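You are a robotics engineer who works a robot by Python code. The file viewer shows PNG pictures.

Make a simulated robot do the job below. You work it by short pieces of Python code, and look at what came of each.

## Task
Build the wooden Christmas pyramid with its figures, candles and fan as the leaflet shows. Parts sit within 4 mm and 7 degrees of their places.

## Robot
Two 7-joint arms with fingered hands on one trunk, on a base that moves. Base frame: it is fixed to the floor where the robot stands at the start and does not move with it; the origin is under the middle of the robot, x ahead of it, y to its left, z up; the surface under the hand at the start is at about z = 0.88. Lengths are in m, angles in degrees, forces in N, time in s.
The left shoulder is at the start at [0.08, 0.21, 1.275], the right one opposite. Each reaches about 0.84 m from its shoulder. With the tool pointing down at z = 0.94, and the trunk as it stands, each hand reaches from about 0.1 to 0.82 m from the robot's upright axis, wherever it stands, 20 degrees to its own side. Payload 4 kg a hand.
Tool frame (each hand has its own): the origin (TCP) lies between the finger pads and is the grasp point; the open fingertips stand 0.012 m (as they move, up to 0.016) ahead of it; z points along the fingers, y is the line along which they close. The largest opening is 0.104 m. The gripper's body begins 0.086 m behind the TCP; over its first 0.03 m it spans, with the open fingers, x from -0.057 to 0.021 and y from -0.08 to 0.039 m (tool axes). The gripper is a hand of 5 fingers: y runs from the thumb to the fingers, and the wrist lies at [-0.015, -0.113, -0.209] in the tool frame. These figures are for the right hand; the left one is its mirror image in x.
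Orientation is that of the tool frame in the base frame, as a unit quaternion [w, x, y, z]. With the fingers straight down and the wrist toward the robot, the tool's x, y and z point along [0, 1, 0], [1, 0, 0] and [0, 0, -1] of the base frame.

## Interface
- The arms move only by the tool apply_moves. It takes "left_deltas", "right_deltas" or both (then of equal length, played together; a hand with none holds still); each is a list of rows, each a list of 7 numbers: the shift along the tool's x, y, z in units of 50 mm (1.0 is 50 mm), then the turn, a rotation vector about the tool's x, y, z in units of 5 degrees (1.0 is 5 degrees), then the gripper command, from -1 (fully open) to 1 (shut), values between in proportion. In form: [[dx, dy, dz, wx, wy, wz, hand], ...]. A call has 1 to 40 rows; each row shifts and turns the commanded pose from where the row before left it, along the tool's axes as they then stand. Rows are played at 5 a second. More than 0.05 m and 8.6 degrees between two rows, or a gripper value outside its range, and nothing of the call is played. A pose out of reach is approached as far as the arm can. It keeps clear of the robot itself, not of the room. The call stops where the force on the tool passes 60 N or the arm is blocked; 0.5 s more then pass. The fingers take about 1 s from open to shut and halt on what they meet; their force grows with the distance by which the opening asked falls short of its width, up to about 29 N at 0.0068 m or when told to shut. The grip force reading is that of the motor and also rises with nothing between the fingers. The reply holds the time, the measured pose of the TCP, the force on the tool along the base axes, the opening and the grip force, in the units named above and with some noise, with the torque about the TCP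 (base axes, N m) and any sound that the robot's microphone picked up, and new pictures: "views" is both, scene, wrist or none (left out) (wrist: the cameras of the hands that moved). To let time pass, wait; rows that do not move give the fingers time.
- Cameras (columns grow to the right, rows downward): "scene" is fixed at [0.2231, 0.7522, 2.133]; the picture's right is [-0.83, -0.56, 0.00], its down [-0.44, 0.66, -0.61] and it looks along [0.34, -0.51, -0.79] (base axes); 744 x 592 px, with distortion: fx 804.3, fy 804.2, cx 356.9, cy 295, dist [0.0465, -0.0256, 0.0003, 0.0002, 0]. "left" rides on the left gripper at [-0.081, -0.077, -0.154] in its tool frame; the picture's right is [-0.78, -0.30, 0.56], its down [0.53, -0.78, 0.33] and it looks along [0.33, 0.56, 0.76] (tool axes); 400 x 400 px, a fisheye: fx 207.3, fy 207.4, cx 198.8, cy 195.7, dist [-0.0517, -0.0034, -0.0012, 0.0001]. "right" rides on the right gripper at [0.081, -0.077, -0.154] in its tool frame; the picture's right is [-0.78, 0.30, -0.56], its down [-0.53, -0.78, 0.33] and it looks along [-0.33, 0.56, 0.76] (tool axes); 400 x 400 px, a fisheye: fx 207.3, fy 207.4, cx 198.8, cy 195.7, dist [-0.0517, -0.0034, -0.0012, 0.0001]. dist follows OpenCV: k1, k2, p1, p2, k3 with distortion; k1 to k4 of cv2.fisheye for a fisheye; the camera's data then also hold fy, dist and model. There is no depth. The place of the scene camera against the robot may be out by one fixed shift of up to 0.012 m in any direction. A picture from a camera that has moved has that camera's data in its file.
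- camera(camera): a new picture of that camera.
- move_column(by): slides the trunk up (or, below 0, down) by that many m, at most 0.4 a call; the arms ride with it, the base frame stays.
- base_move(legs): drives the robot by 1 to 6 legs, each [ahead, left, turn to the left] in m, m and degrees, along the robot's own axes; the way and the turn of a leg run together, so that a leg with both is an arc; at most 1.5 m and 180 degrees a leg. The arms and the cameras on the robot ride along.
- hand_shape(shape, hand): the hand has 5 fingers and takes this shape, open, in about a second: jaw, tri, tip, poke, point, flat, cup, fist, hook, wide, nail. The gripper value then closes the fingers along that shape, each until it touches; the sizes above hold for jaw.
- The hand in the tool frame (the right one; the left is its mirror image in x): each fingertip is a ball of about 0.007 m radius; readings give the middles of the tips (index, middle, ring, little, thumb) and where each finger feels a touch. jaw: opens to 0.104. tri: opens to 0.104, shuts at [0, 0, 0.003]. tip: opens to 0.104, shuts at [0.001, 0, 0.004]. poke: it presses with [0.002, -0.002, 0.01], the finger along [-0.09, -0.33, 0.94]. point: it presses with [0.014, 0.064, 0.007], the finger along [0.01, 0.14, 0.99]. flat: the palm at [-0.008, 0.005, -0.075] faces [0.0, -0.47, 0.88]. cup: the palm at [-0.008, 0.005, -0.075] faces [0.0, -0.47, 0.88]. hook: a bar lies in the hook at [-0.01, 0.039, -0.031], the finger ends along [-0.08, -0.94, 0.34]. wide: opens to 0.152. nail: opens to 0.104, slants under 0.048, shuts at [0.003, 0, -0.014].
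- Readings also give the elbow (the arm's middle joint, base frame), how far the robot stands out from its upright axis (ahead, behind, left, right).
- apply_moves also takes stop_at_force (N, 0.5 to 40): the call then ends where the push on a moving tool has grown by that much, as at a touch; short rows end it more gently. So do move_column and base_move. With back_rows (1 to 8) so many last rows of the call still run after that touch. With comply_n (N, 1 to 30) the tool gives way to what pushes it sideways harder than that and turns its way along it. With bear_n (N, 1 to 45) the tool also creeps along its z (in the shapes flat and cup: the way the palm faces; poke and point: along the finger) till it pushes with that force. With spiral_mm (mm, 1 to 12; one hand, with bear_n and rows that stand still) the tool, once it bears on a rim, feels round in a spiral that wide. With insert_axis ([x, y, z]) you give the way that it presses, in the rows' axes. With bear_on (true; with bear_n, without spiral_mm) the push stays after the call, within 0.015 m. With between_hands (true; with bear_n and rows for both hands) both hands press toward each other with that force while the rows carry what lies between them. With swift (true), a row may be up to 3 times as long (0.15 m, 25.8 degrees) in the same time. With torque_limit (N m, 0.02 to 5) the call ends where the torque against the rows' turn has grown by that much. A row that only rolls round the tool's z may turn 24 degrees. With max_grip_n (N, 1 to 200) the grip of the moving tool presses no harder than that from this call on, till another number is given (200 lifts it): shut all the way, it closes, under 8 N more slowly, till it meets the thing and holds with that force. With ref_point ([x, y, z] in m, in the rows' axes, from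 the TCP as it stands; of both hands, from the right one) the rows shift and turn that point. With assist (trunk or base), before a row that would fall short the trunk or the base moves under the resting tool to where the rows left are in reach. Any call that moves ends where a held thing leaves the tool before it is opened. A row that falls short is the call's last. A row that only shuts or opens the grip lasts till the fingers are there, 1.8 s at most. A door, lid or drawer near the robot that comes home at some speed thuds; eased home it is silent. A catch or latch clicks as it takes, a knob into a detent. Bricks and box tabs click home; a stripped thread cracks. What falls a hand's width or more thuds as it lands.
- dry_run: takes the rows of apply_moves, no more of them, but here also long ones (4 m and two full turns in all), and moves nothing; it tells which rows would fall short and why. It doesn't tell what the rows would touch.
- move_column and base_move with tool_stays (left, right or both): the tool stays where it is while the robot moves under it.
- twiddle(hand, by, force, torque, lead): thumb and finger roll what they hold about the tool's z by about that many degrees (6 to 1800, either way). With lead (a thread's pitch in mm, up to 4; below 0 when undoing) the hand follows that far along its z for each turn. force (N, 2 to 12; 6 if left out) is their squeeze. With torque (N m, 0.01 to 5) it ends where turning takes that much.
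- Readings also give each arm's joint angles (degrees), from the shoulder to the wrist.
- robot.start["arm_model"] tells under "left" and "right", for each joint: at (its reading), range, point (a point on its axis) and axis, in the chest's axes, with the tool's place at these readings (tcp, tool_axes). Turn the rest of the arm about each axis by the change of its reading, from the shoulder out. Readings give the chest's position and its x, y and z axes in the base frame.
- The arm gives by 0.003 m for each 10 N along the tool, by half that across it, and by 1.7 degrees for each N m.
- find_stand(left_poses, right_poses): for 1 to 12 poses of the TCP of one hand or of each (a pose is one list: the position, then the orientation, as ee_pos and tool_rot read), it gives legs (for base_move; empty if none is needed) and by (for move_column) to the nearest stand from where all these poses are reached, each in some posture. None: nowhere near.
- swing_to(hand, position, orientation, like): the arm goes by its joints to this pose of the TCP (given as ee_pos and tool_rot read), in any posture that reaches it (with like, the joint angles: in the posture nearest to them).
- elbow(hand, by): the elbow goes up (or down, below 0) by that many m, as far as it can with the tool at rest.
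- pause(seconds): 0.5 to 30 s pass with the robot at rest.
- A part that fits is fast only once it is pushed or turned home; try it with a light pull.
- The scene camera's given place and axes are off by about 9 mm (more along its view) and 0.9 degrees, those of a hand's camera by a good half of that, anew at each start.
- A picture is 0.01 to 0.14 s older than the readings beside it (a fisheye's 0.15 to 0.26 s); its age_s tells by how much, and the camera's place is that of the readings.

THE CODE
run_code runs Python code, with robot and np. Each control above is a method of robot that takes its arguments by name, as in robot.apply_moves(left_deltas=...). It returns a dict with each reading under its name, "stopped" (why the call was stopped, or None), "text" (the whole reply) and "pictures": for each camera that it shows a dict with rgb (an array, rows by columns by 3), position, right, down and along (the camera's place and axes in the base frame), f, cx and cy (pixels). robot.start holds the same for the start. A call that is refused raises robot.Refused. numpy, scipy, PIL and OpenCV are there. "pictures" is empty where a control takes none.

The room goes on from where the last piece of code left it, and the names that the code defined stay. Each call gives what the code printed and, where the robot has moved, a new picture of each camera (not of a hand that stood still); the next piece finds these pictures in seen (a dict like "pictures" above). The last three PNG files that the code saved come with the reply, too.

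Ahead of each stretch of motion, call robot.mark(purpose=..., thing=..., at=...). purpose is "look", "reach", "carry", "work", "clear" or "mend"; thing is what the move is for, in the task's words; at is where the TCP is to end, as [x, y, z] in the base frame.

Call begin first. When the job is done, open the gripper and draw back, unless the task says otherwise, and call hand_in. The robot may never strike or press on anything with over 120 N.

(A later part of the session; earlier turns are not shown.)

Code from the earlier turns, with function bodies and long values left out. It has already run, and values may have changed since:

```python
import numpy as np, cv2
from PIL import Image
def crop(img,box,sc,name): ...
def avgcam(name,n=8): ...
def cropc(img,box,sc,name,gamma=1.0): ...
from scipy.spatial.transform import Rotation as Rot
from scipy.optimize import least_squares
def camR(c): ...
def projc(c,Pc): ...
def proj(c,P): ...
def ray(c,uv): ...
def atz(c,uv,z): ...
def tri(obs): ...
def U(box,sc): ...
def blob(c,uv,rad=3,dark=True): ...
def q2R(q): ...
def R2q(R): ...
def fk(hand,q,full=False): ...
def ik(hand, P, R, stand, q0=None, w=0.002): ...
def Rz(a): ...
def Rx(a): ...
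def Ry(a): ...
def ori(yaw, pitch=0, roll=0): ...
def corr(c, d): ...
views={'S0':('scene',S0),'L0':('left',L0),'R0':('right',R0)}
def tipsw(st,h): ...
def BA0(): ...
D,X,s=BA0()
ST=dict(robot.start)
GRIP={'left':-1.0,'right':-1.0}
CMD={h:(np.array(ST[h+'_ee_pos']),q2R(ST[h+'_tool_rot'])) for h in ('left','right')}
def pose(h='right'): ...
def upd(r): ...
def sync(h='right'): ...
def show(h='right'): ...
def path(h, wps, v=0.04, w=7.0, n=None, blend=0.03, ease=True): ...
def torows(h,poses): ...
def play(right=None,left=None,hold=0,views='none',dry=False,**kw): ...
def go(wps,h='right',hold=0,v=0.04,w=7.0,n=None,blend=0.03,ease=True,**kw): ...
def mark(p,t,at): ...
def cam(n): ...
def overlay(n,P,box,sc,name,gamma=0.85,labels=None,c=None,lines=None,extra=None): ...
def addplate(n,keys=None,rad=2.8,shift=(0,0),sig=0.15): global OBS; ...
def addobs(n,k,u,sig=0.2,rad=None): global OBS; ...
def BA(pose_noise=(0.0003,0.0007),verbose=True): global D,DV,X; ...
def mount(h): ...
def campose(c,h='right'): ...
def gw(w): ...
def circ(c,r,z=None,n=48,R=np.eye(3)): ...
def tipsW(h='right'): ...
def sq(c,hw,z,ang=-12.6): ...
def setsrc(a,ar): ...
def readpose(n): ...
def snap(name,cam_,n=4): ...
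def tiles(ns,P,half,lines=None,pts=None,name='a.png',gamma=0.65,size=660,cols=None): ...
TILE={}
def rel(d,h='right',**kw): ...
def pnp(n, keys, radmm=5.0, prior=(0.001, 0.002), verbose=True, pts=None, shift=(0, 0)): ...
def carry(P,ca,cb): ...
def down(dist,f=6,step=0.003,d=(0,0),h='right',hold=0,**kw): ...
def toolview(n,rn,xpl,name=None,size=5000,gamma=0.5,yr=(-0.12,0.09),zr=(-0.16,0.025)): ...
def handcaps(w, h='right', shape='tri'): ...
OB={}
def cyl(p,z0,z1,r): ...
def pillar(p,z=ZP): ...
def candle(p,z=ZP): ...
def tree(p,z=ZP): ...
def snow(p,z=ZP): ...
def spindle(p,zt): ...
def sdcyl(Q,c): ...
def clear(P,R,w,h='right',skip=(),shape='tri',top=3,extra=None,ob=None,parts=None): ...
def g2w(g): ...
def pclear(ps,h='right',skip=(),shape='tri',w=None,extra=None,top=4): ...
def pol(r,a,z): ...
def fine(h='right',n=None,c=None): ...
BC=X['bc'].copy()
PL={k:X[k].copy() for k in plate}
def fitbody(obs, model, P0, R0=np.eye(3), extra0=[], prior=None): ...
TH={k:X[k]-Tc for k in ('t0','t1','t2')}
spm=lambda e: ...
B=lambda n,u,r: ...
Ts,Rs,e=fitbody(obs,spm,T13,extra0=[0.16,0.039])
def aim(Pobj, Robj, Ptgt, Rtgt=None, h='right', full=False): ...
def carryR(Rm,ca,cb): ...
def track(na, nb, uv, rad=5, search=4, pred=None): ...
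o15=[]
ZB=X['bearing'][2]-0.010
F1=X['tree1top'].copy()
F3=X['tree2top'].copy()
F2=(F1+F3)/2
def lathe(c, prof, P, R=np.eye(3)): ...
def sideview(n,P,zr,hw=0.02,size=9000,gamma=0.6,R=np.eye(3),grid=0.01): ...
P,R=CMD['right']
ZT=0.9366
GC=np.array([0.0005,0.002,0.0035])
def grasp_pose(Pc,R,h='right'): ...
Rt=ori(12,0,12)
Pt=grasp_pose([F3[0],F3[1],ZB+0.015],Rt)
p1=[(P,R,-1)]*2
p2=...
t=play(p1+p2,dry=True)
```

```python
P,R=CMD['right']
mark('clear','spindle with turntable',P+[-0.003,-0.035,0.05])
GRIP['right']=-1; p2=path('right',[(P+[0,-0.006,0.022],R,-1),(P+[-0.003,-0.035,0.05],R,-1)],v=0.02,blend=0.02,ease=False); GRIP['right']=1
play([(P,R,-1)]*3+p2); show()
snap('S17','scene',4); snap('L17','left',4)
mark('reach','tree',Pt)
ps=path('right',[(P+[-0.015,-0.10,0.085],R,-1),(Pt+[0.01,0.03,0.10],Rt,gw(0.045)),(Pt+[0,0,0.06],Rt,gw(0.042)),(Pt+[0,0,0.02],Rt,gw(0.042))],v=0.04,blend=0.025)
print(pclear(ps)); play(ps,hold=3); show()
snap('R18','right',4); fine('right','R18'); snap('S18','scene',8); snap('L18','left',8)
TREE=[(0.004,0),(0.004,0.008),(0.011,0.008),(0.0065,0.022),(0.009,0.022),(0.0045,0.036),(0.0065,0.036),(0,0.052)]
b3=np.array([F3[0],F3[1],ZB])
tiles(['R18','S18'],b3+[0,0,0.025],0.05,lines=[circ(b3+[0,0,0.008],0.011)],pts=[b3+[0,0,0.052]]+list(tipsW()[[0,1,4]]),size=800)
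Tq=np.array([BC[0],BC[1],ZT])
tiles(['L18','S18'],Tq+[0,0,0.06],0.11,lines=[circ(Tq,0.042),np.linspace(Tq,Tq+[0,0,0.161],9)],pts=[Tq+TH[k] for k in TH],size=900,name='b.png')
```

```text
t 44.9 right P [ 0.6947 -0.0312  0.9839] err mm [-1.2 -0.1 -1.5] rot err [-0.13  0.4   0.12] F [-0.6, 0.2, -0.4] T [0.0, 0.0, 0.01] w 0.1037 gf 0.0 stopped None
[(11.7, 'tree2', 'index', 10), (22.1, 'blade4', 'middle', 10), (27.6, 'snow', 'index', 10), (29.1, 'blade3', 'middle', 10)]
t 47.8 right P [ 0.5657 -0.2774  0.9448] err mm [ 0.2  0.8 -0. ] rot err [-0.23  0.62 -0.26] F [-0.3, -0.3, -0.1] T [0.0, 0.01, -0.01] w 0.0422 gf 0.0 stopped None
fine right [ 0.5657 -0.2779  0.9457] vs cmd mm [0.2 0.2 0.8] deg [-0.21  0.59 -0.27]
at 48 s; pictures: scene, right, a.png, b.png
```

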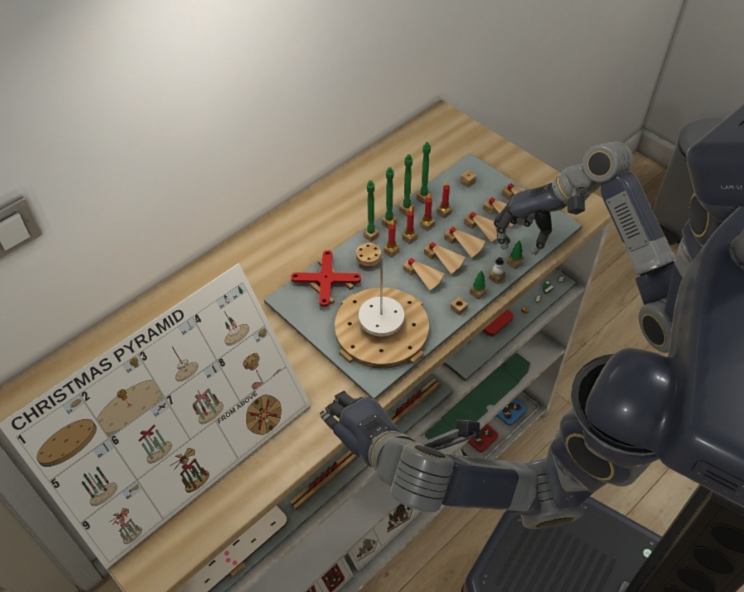

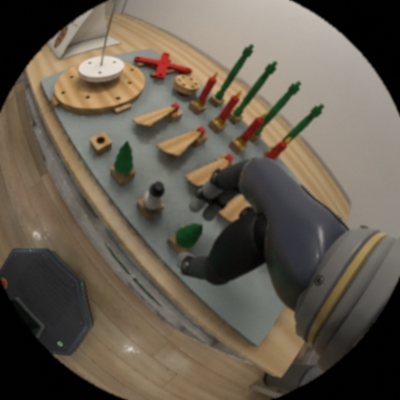

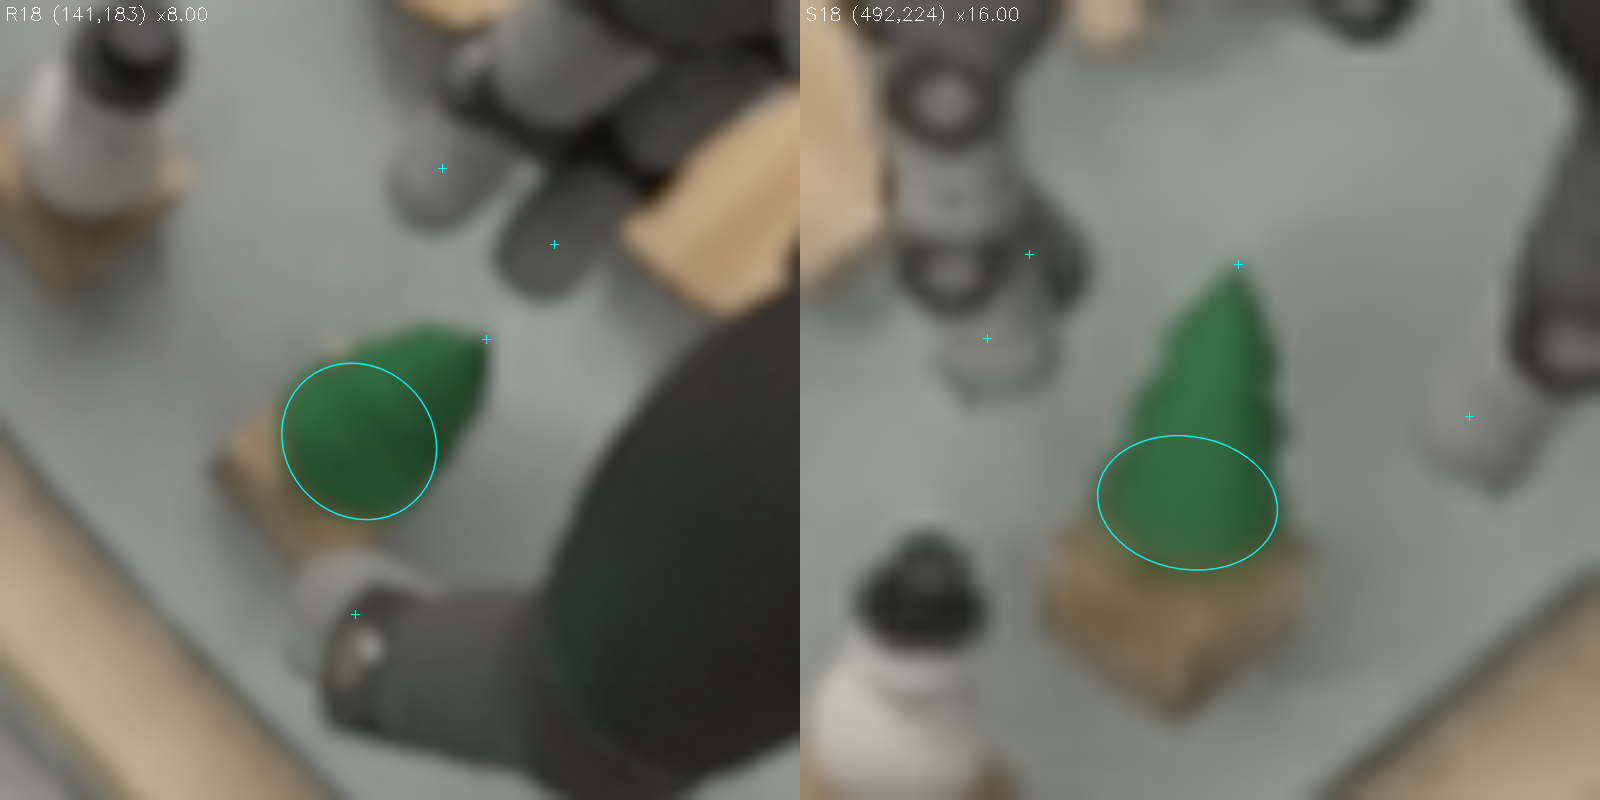

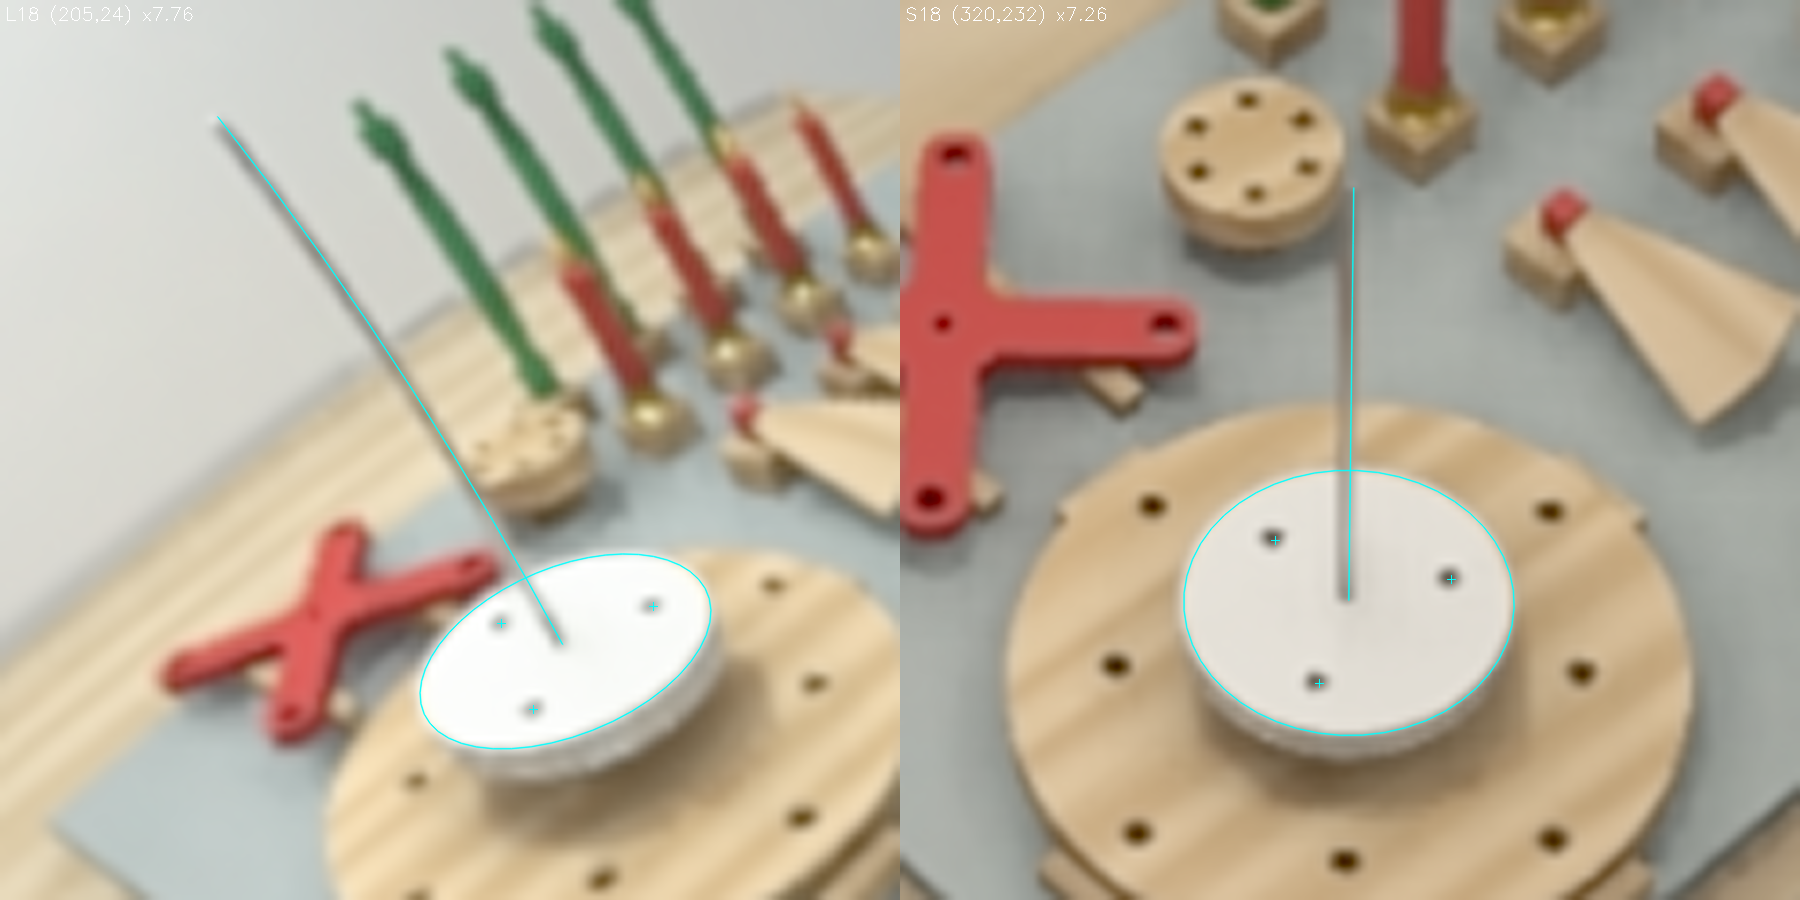

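```python
pnp('L18',['c_left','p_nl','c_near','p_nr','p_fl','c_right']); pnp('S18',['c_left','p_nl','c_near','p_nr','p_fl','c_right','c_far'],prior=(0.0003,0.0003))
o18=[(n,k,B(n,proj(cam(n),Tq+TH[k])[0],2.6),0.15) for n in ('S18','L18') for k in TH]+[('L18','top',TILE['L18'](213,115),0.5)]
Ts4,Rs4,_=fitbody(o18,lambda x:spm(e),Tq,prior=lambda x:np.r_[(x[:2]-BC[:2])/0.0005,x[3:5]/0.01]); print(Ts4,np.degrees(Rot.from_matrix(Rs4).as_rotvec()))
TT={k:Ts4+Rs4@TH[k] for k in TH}; print(TT)
ps=path('right',[(Pt,Rt,None)],v=0.012)+[(Pt,Rt,1)]
r=play(ps,hold=6,max_grip_n=8); show(); print(ST['right_fingertips'],ST.get('right_touch'))
snap('R19','right',4); fine('right','R19'); snap('S19','scene',4)
tiles(['R19','S19'],b3+[0,0,0.025],0.05,lines=[circ(b3+[0,0,0.008],0.011)],pts=[b3+[0,0,0.052]]+list(tipsW()[[0,1,4]]),size=800)
def heldline(Pa,Pb,r,h='right',n=12):
    P,R=CMD[h]; return ((np.linspace(Pa,Pb,n)-P)@R,np.full(n,r) if np.isscalar(r) else np.interp(np.linspace(0,1,n),np.linspace(0,1,len(r)),r))
P,R=CMD['right']; bt=R.T@(b3-P); held=heldline(b3-[0,0,0.012],b3+[0,0,0.05],[0.003,0.011,0.009,0.006,0.002])
Rp=ori(65,0,12); hov=TT['t0']+[0,0,0.022]-Rp@bt
def lift(zs,h='right'):
    P,R=CMD[h]; return [(P+[0,0,z],R,GRIP[h]) for z in zs]
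def chainpath(h,p1,wps,**kw):
    old=CMD[h],GRIP[h]; CMD[h]=(p1[-1][0],p1[-1][1]); GRIP[h]=p1[-1][2]; p2=path(h,wps,**kw); CMD[h],GRIP[h]=old; return p1+p2
ps=chainpath('right',lift((0.002,0.007,0.016)),[(P+[0.003,0.003,0.06],R),((0.70,-0.12,0.995),ori(45,0,12)),(hov+[0.012,-0.02,0.02],Rp),(hov,Rp)],v=0.035,blend=0.03)
print(len(ps),pclear(ps,skip=('tree2',),w=0.018,extra=held),play(ps,dry=True))
```

```text
L18 pnp dv [-0.2  0.6 -0.7  0.4 -0.9 -0.8] res {'c_left': 0.06, 'p_nl': 0.13, 'c_near': 0.07, 'p_nr': 0.04, 'p_fl': 0.29, 'c_right': 0.09}
S18 pnp dv [-0.   0.1 -0.  -0.1 -0.  -0. ] res {'c_left': 0.04, 'p_nl': 0.17, 'c_near': 0.05, 'p_nr': 0.08, 'p_fl': 0.06, 'c_right': 0.04, 'c_far': 0.06}
res [('S18', 't0', [0.0, 0.0]), ('S18', 't1', [0.0, 0.0]), ('S18', 't2', [0.1, 0.0]), ('L18', 't0', [0.0, 0.0]), ('L18', 't1', [0.0, -0.1]), ('L18', 't2', [-0.1, -0.0]), ('L18', 'top', [0.3, 0.3])]
sd [0.23 0.24 0.3  5.45 5.69 5.48]
[0.7022 0.0064 0.937 ] [-0.1657 -0.0344  0.0332]
{'t0': array([0.7284, 0.0004, 0.937 ]), 't1': array([ 0.6839, -0.0134,  0.9371]), 't2': array([0.6944, 0.0322, 0.9368])}
t 51.5 right P [ 0.5648 -0.2798  0.924 ] err mm [-0.7 -1.6 -0.8] rot err [0.15 0.13 0.1 ] F [0.2, -0.5, 0.0] T [-0.02, -0.01, -0.01] w 0.0178 gf 7.5 stopped None
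[[0.0079, 0.0183, 0.004], [-0.0083, 0.0164, 0.0032], [-0.0256, -0.0073, -0.0626], [-0.0364, -0.0082, -0.0682], [-0.0002, -0.0129, 0.0032]] [[0.0074, 0.0128, 0.004], [-0.0045, 0.0123, 0.0041], None, None, [0.0022, -0.0087, 0.0035]]
fine right [ 0.5655 -0.2797  0.9239] vs cmd mm [-0.  -1.5 -0.9] deg [0.09 0.07 0.18]
17 [(3.2, 'table', 'held', 0), (7.4, 'spindle', 'held', 16), (13.9, 'snow', 'held', 6), (14.3, 'blade4', 'middle', 0)] every row is in reach
right fingertips at the last pose, as now bent (base frame): [[0.729, 0.019, 0.976], [0.743, 0.01, 0.973], [0.76, -0.023, 1.035], [0.771, -0.029, 1.038], [0.723, -0.013, 0.975]]
at 52 s; pictures: scene, right, a.png
```

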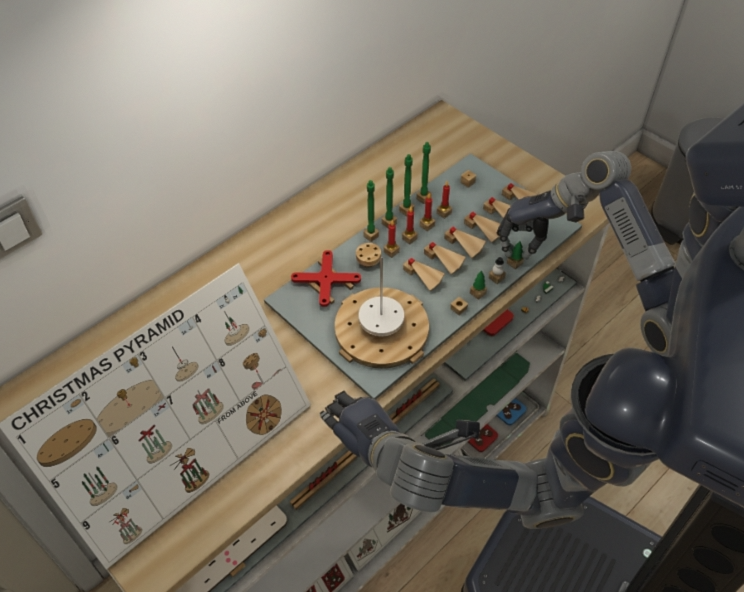

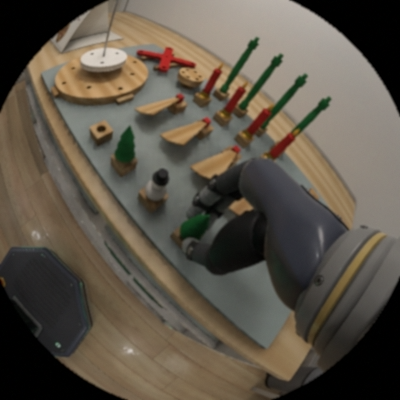

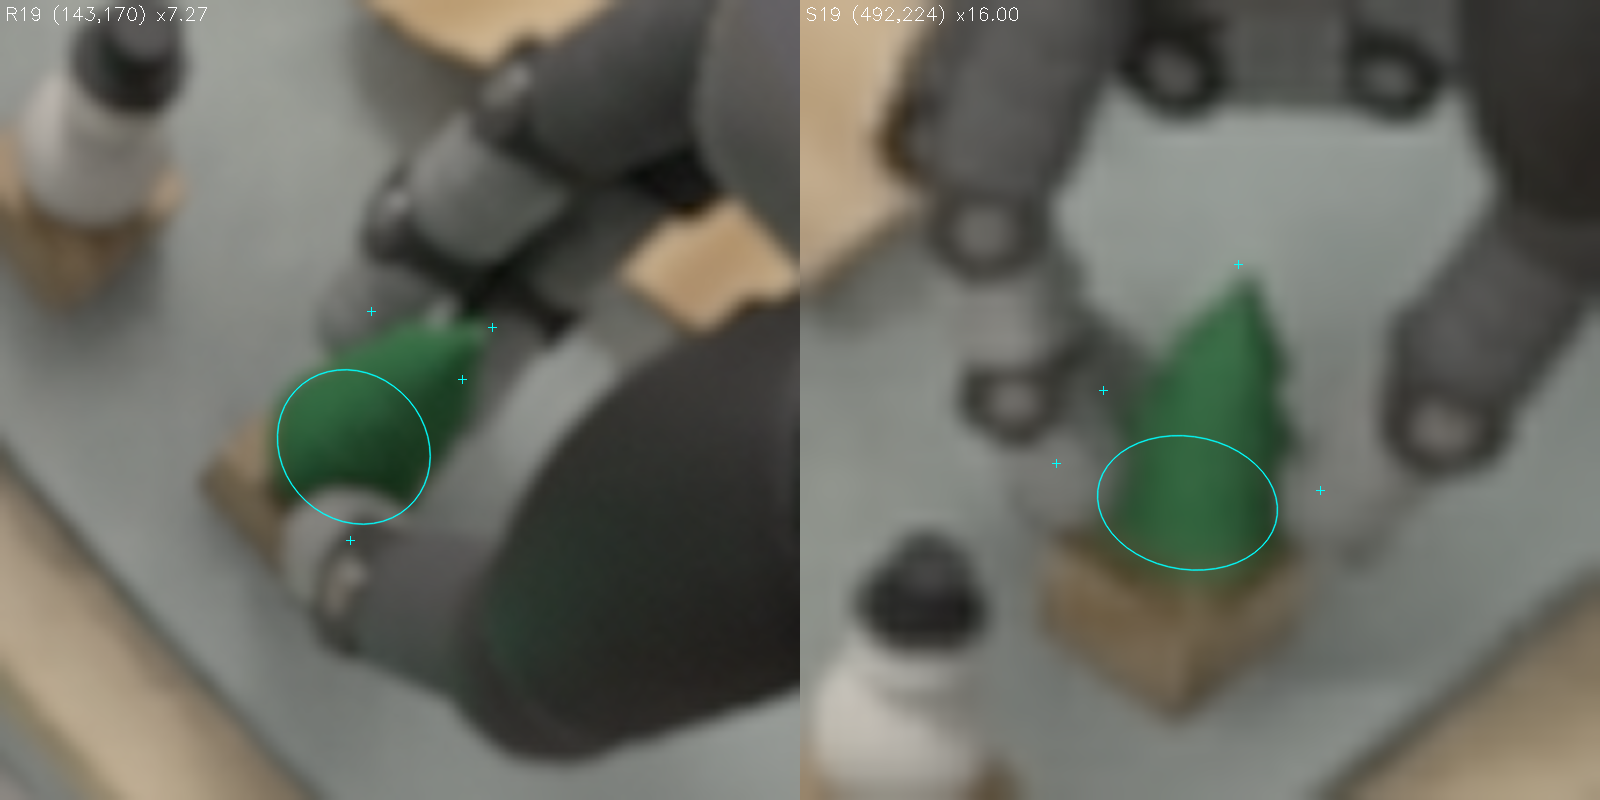

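```python
ps=chainpath('right',lift((0.002,0.007,0.016)),[(P+[0.003,0.0,0.075],R),((0.70,-0.12,1.0),ori(45,0,12)),(hov+[0.012,-0.02,0.02],Rp),(hov,Rp)],v=0.035,blend=0.03)
print(len(ps),pclear(ps,skip=('tree2',),w=0.018,extra=held))
mark('carry','tree',hov-[0,0,0.022])
play(ps,hold=4); show(); print(ST['right_fingertips'],ST.get('right_touch'))
def snap3(i,h='right',n=6):
    snap('R%d'%i,'right',n); snap('L%d'%i,'left',n); snap('S%d'%i,'scene',n); fine(h,h[0].upper()+str(i)); return ['R%d'%i,'L%d'%i,'S%d'%i]
V=snap3(20); P,R=CMD['right']; bw=P+R@bt
tiles(V,bw+[0,0,0.0],0.1,pts=list(PL.values())+list(TT.values()),name='b.png')
tiles(V,bw+[0,0,0.01],0.045,pts=[bw+[0,0,0.052],bw-[0,0,0.01]]+list(TT.values()),lines=[circ(bw+[0,0,0.008],0.011)])
```

```text
17 [(3.2, 'table', 'held', 0), (7.4, 'spindle', 'held', 16), (14.3, 'blade4', 'middle', 0), (22.5, 'snow', 'held', 6)]
t 55.8 right P [ 0.7284 -0.0013  0.9761] err mm [-1.3  1.5 -0.3] rot err [-0.1  -0.1  -0.08] F [0.3, -1.1, -0.2] T [0.01, -0.01, -0.02] w 0.0173 gf 7.6 stopped None
[[0.0079, 0.0183, 0.004], [-0.0083, 0.0164, 0.0032], [-0.0258, -0.0044, -0.0661], [-0.037, -0.0049, -0.0701], [-0.0002, -0.0129, 0.0032]] [[0.0065, 0.0129, 0.0037], [-0.0052, 0.0118, 0.0046], None, None, [0.0006, -0.0082, 0.0047]]
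fine right [ 0.7282 -0.0015  0.977 ] vs cmd mm [-1.5  1.3  0.6] deg [-0.1  -0.09 -0.08]
at 56 s; pictures: scene, right, b.png, a.png
```

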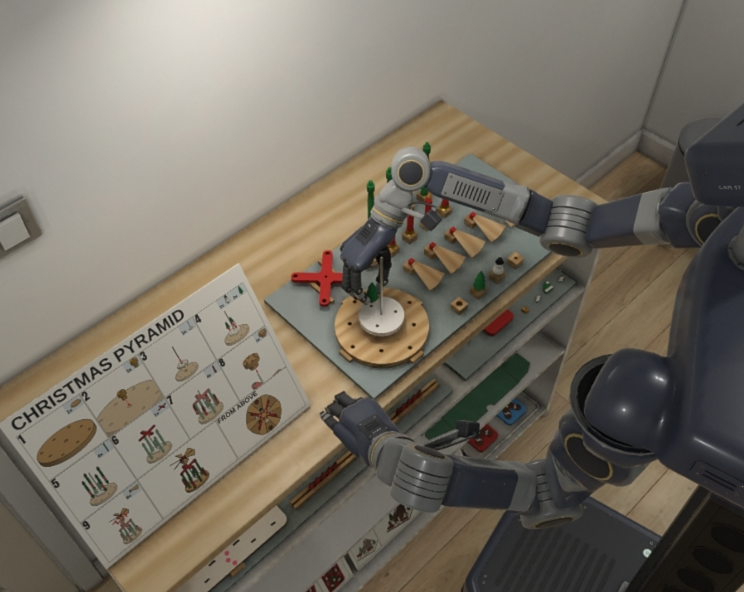

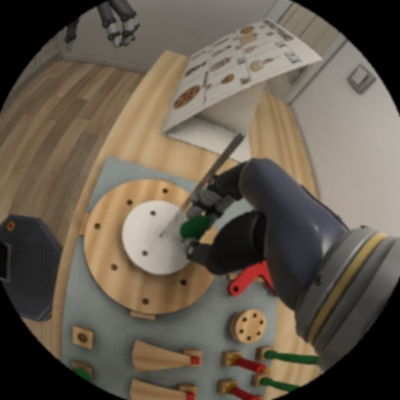

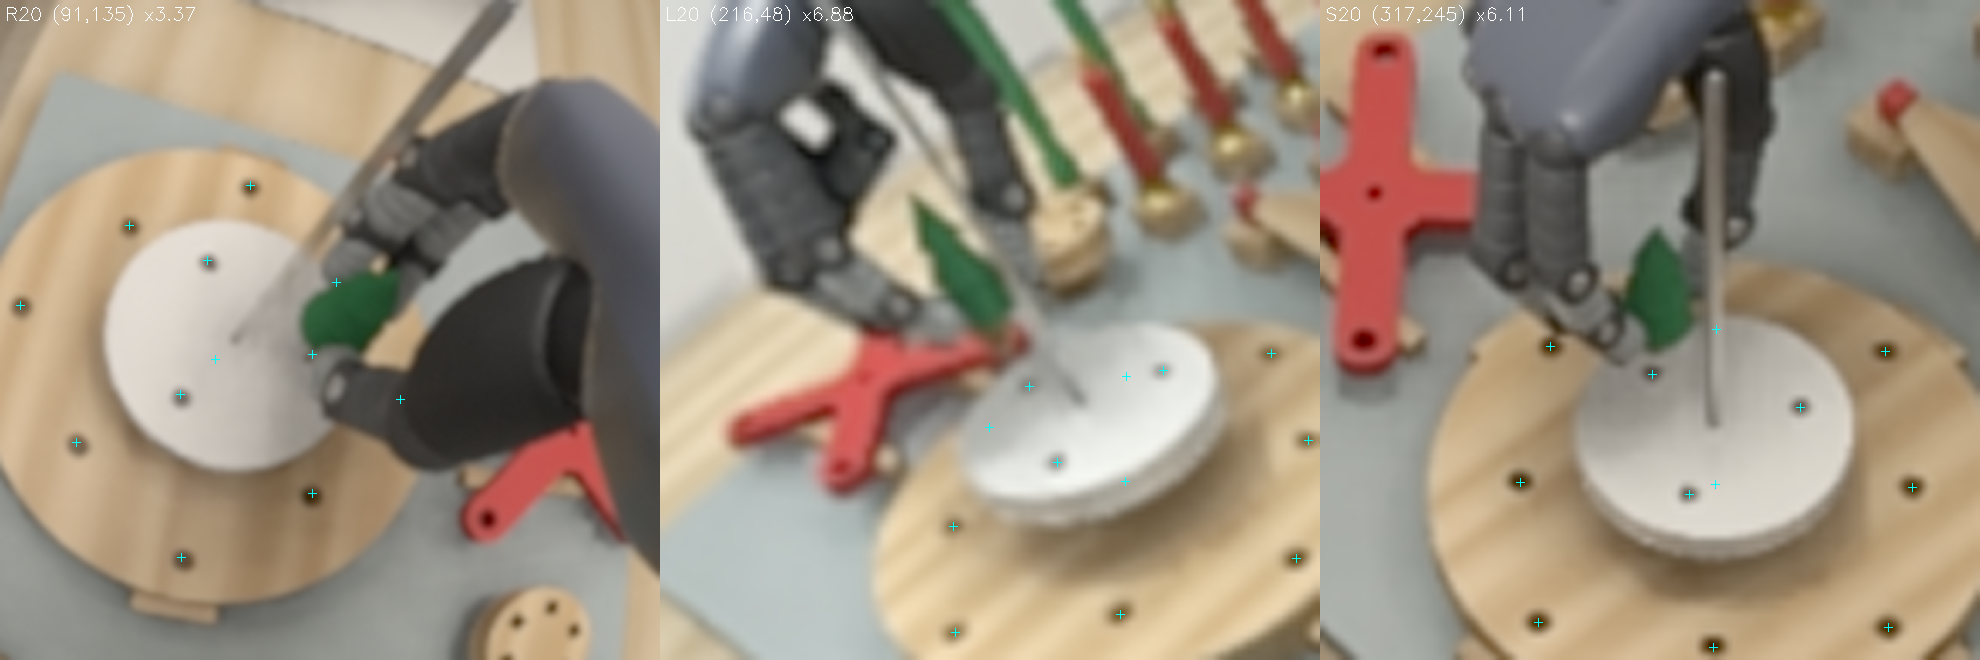

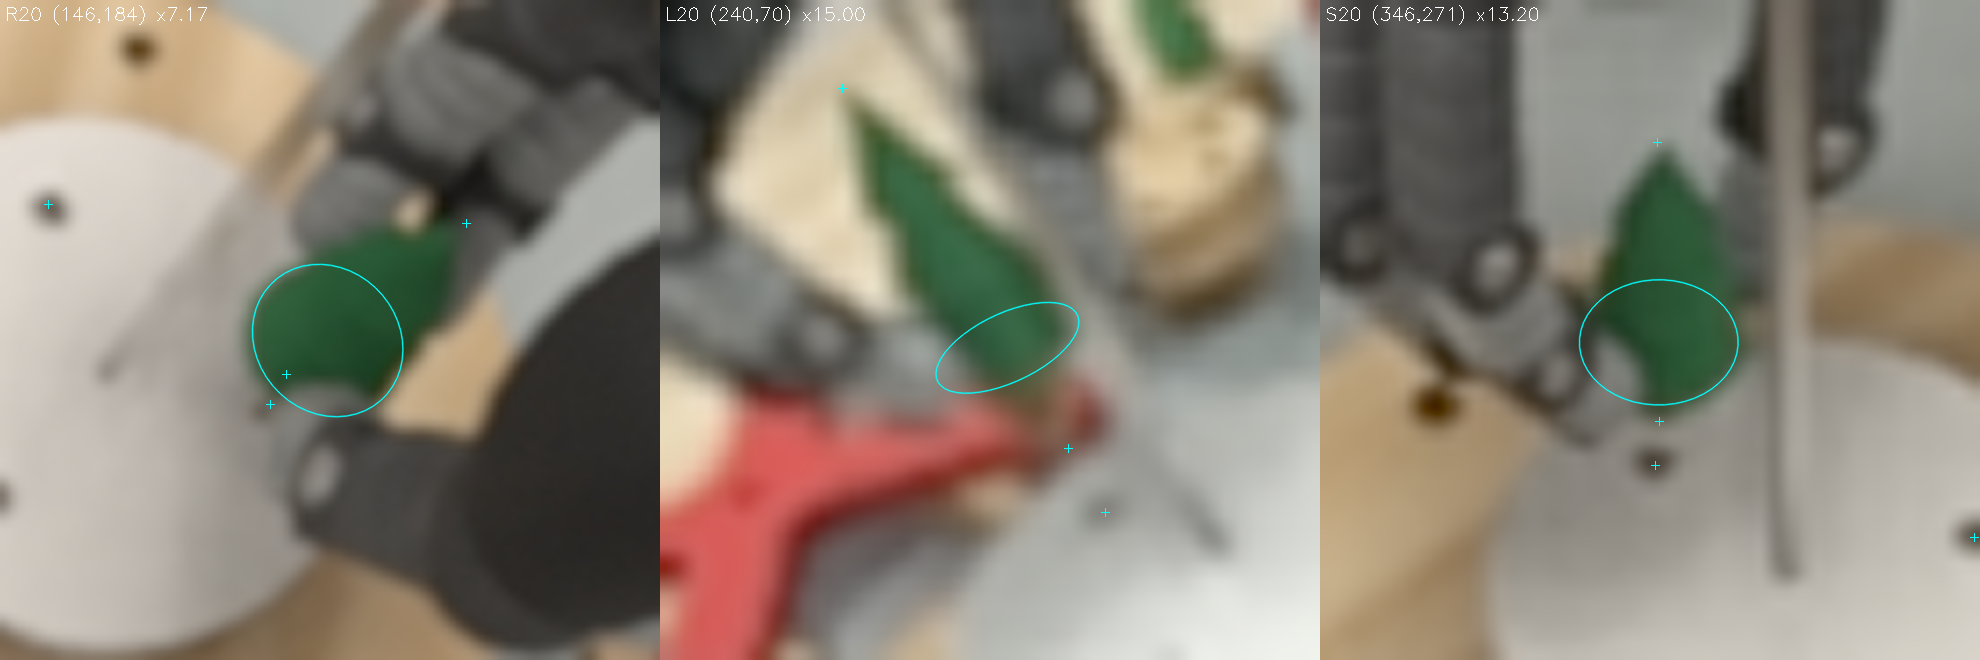

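```python
SS=6
def render(c,prof,P,R,box,n=28):
    x0,y0,x1,y1=box; img=np.zeros(((y1-y0)*SS,(x1-x0)*SS),np.uint8)
    a=np.linspace(0,2*np.pi,n,endpoint=False); pr=np.array(prof,float)
    Q=np.stack([np.outer(pr[:,0],np.cos(a)),np.outer(pr[:,0],np.sin(a)),np.outer(pr[:,1],np.ones(n))],-1).reshape(-1,3)@R.T+P
    uv=((proj(c,Q)-[x0,y0]+.5)*SS-.5).reshape(len(pr),n,2)
    for i in range(len(pr)-1):
        hull=cv2.convexHull(np.round(np.vstack([uv[i],uv[i+1]])*16).astype(np.int32)); cv2.fillConvexPoly(img,hull,255,cv2.LINE_AA,4)
    return img
def soft(img,sig): return cv2.GaussianBlur(cv2.resize(img.astype(np.float32)/255,None,fx=1/SS,fy=1/SS,interpolation=cv2.INTER_AREA),(0,0),sig)
def spheremask(c,Q,r,box,grow=1.0):
    x0,y0,x1,y1=box; img=np.zeros(((y1-y0)*SS,(x1-x0)*SS),np.uint8)
    if len(Q)==0: return img[::SS,::SS]>0
    d=np.linalg.norm(Q-c['position'],axis=1); ok=(d>0.05)&((Q-c['position'])@c['along']/d>0.3)
    uv=(proj(c,Q[ok])-[x0,y0]+.5)*SS-.5
    for u,rr in zip(uv,(r[ok]/d[ok]*c['f']+grow)*SS): cv2.circle(img,(int(u[0]),int(u[1])),int(rr),255,-1)
    return cv2.resize(img,None,fx=1/SS,fy=1/SS,interpolation=cv2.INTER_AREA)>60
def chroma(I,col):
    r,g,b_=I[...,0],I[...,1],I[...,2]
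    if col=='green': return np.clip(((g-np.maximum(r,b_))/(g+25)-0.02)/0.26,0,1)
    if col=='red': return np.clip(((r-g)/(r+20)-0.24)/0.32,0,1)
    if col=='black': return np.clip((75-I.mean(2))/45,0,1)
def maskfit(ns,prof,P0,R0,col,h='right',w=None,occ=None,prior=None,name='a.png',sig=0.8,pad=5,grow=1.2,zlen=None):
    data=[]
    for n in ns:
        c=cam(n); pr=np.array(prof); uv=proj(c,np.vstack([circ(P0+R0[:,2]*z,r+0.001,n=8,R=R0) for r,z in prof]))
        H_,W_=c['f32'].shape[:2]; box=(max(0,int(uv[:,0].min())-pad),max(0,int(uv[:,1].min())-pad),min(W_,int(uv[:,0].max())+pad+1),min(H_,int(uv[:,1].max())+pad+1))
        I=c['f32'][box[1]:box[3],box[0]:box[2]]; s=chroma(I,col)
        m0=render(c,prof,P0,R0,box); near=cv2.dilate((soft(m0,0.5)>0.1).astype(np.uint8),cv2.getStructuringElement(cv2.MORPH_ELLIPSE,(2*pad-1,2*pad-1)))>0
        bad=np.zeros_like(near)
        axis=P0+np.outer(np.linspace(pr[:,1].min(),pr[:,1].max(),20),R0[:,2]); ua=proj(c,axis); da=np.linalg.norm(axis-c['position'],axis=1)
        if w is not None:
            S_,r_,N_=handcaps(w,h); Ph,Rh=CMD[h]; Q=S_@Rh.T+Ph; k=~np.isin(N_,['camera','bracket','wrist']) if views[n][0]==h else np.ones(len(Q),bool)
            uq=proj(c,Q); j=np.linalg.norm(uq[:,None]-ua[None],axis=2).argmin(1)
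            k&=np.linalg.norm(Q-c['position'],axis=1)<da[j]+0.004; bad|=spheremask(c,Q[k],r_[k],box,grow)
        for Q,r_,always in occ or []:
            uq=proj(c,Q); j=np.linalg.norm(uq[:,None]-ua[None],axis=2).argmin(1)
            k=(np.linalg.norm(Q-c['position'],axis=1)<da[j])|always; bad|=spheremask(c,Q[k],r_[k],box,grow)
        data.append((c,box,s,near&~bad,I))
    def unpack(x): return P0+x[:3]*1e-3,Rot.from_rotvec([x[3]*0.01,x[4]*0.01,0]).as_matrix()@R0
    def f(x):
        P,R=unpack(x); r=[((soft(render(c,prof,P,R,box),sig)-s)[ok])/0.25 for c,box,s,ok,I in data]
        r.append(x[:3]/3.0); r.append(x[3:]/8.0)
        if prior: r.append(prior(P,R))
        return np.concatenate(r)
    def jac(x): return np.stack([(f(x+0.25*e_)-f(x-0.25*e_))/0.5 for e_ in np.eye(5)],1)
    s_=least_squares(f,np.zeros(5),jac,loss='soft_l1',max_nfev=25); P,R=unpack(s_.x)
    print('maskfit shift mm',s_.x[:3].round(2),'tilt deg',np.degrees(np.arcsin(R[:2,2])).round(2),'sd',np.sqrt(np.diag(np.linalg.inv(s_.jac.T@s_.jac))).round(2),'cost',round(s_.cost,1))
    if name:
        ims=[]
        for c,box,s,ok,I in data:
            k=min(620/I.shape[0],620/I.shape[1]); a=cv2.resize(I.astype(np.float32),None,fx=k,fy=k,interpolation=cv2.INTER_CUBIC); a=255*(np.clip(a,0,255)/255)**0.6
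            a[cv2.resize(ok.astype(np.uint8),a.shape[1::-1],interpolation=cv2.INTER_NEAREST)==0]*=0.75; a=a.astype(np.uint8).copy()
            mm=cv2.resize(render(c,prof,P,R,box),a.shape[1::-1]); cv2.drawContours(a,cv2.findContours((mm>127).astype(np.uint8),cv2.RETR_EXTERNAL,cv2.CHAIN_APPROX_NONE)[0],-1,(0,255,255),1)
            t=np.zeros((622,a.shape[1]+4,3),np.uint8); t[:a.shape[0],:a.shape[1]]=a; ims.append(t)
        Image.fromarray(np.hstack(ims)).save(name)
    return P,R
TREEG=[(0.011,0.008),(0.0065,0.022),(0.009,0.022),(0.0045,0.036),(0.0065,0.036),(0.0002,0.053)]
def rodocc(): return (np.linspace([BC[0],BC[1],ZT],[BC[0],BC[1],ZT+0.161],80),np.full(80,0.003),False)
print(maskfit(['S1','R18','R3','R2'],TREEG,b3,np.eye(3),'green',name='b.png')[0]-b3)
pnp('R20',['c_left','p_nl','c_near','p_nr','c_right','p_fr'],radmm=4.5); pnp('L20',['c_left','p_nl','c_near','p_nr','p_fl','c_right'])
Pf,Rf=maskfit(V,TREEG,bw,np.eye(3),'green',w=0.019,occ=[rodocc()])
print((Pf-TT['t0'])*1000,(Pf-Rf[:,2]*0.01-TT['t0'])*1000)
for k in ('t1','t2'): print(k,(atz(cam('R20'),B('R20',proj(cam('R20'),TT[k])[0],3.6),TT[k][2])-TT[k])*1000)
```

```text
maskfit shift mm [0.37 0.09 1.23] tilt deg [-0.55  1.01] sd [0.13 0.14 0.19 0.5  0.43] cost 196.2
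[0.0004 0.0001 0.0012]
R20 pnp dv [-0.6 -0.8 -0.1  0.8  0.9  0. ] res {'c_left': 0.16, 'p_nl': 0.08, 'c_near': 0.26, 'p_nr': 0.33, 'c_right': 0.27, 'p_fr': 0.45}
L20 pnp dv [-0.1  0.4 -0.5 -0.1  0.4 -0.7] res {'c_left': 0.12, 'p_nl': 0.03, 'c_near': 0.05, 'p_nr': 0.02, 'p_fl': 0.18, 'c_right': 0.11}
maskfit shift mm [-1.15  1.22  0.38] tilt deg [-0.96 -1.4 ] sd [0.18 0.2  0.27 0.62 0.54] cost 153.0
[-2.6415  2.4783 23.0148] [-2.4739  2.7229 13.0192]
t1 [ 0.0457 -0.1626  0.    ]
t2 [0.0958 0.1903 0.    ]
at 56 s; pictures: a.png
```

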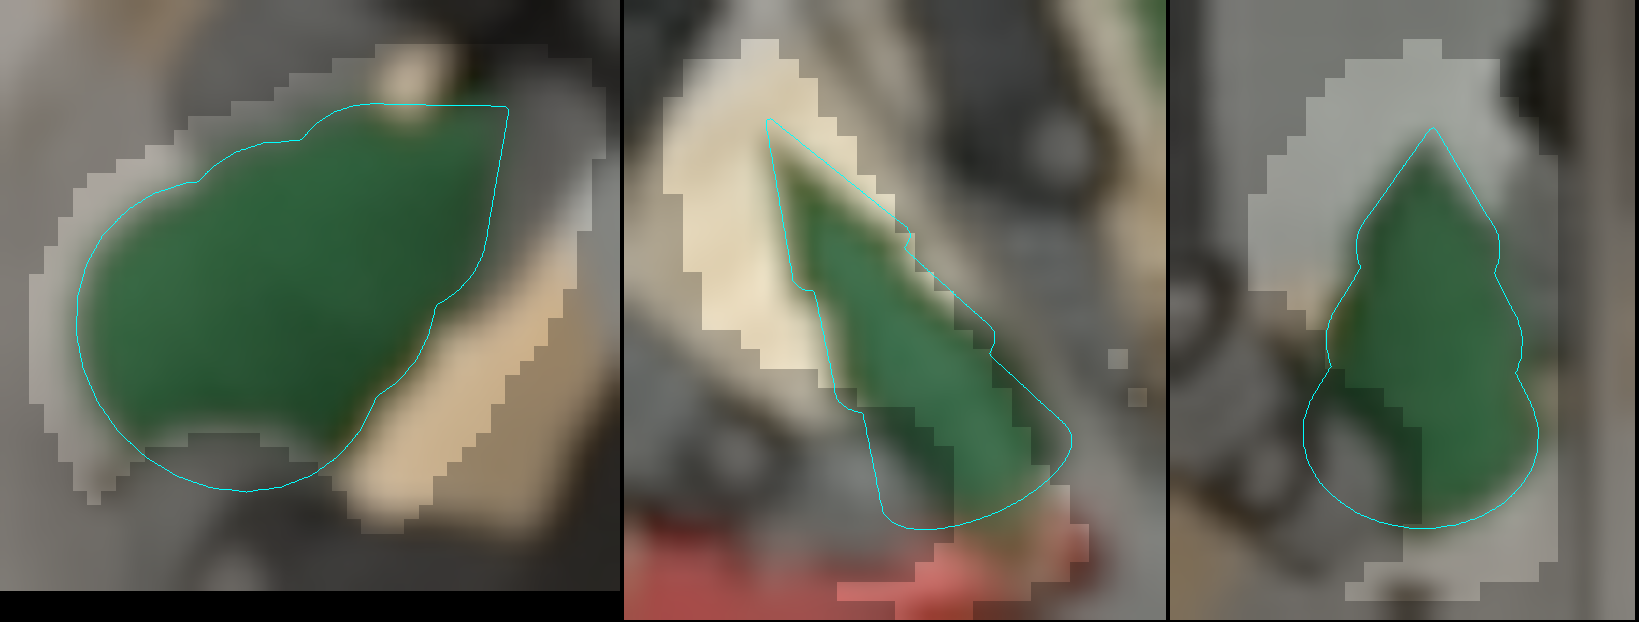

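```python
def insert(Pn,Rn,depth,f=3,h='right',step=0.003,n0=3):
    # go to (Pn,Rn), then straight down by depth, guarded
    ps=path(h,[(Pn,Rn)],n=n0,ease=False)+[(Pn-[0,0,0.0005],Rn,GRIP[h])]; n=int(np.ceil(depth/step))
    ps+=[(Pn-[0,0,depth*(i+1)/n],Rn,GRIP[h]) for i in range(n)]
    r=play(**{h:ps},stop_at_force=f); show(h); print('below aim mm',round((Pn[2]-pose(h)[0][2])*1000,1),ST[h+'_fingertips'],ST.get(h+'_touch')); return r
Pn,Rn=aim(Pf,Rf,TT['t0']+[0,0,0.014])
insert(Pn,Rn,0.018,3)
V=snap3(21)
pnp('R21',['c_left','p_nl','c_near','p_nr','c_right','p_fr'],radmm=4.5); pnp('L21',['c_left','p_nl','c_near','p_nr','p_fl','c_right'])
Pf2,Rf2=maskfit(V,TREEG,carry(Pf,cam('R20'),cam('R21')),carryR(Rf,cam('R20'),cam('R21')),'green',w=0.019,occ=[rodocc()]); print((Pf2-TT['t0'])*1000)
tiles(V,Tq+[0,0,0.01],0.06,pts=list(TT.values()),name='b.png')
```

```text
t 58.6 right P [ 0.7328 -0.0032  0.952 ] err mm [0. 0. 0.] rot err [0. 0. 0.] F [0.8, 0.9, 1.6] T [0.02, -0.02, 0.01] w 0.0174 gf 7.8 stopped stopped in row 10 (right hand): the force on the tool changed by as much as was asked; the commanded pose now lies on the row's line, as far along as the tool got
below aim mm 16.1 [[0.0079, 0.0183, 0.004], [-0.0078, 0.0151, 0.0029], [-0.0258, -0.0044, -0.0661], [-0.037, -0.0049, -0.0701], [-0.0003, -0.013, 0.0022]] [[0.0064, 0.0124, 0.004], [-0.0049, 0.012, 0.0054], None, None, [0.0008, -0.0076, 0.004]]
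fine right [ 0.7323 -0.0036  0.9524] vs cmd mm [-0.5 -0.4  0.4] deg [ 0.02 -0.01  0.02]
R21 pnp dv [-0.1 -1.5 -0.1  0.9  1.9  0.3] res {'c_left': 0.12, 'p_nl': 0.06, 'c_near': 0.25, 'p_nr': 0.44, 'c_right': 0.56, 'p_fr': 0.51}
L21 pnp dv [-0.1  0.3 -0.8 -0.8  0.7 -1.1] res {'c_left': 0.1, 'p_nl': 0.1, 'c_near': 0.07, 'p_nr': 0.07, 'p_fl': 0.11, 'c_right': 0.04}
maskfit shift mm [-0.14 -0.09 -0.07] tilt deg [1.15 0.23] sd [0.17 0.18 0.26 0.58 0.56] cost 165.6
[ 1.6491  0.4636 -1.2356]
at 59 s; pictures: scene, right, a.png, b.png
```

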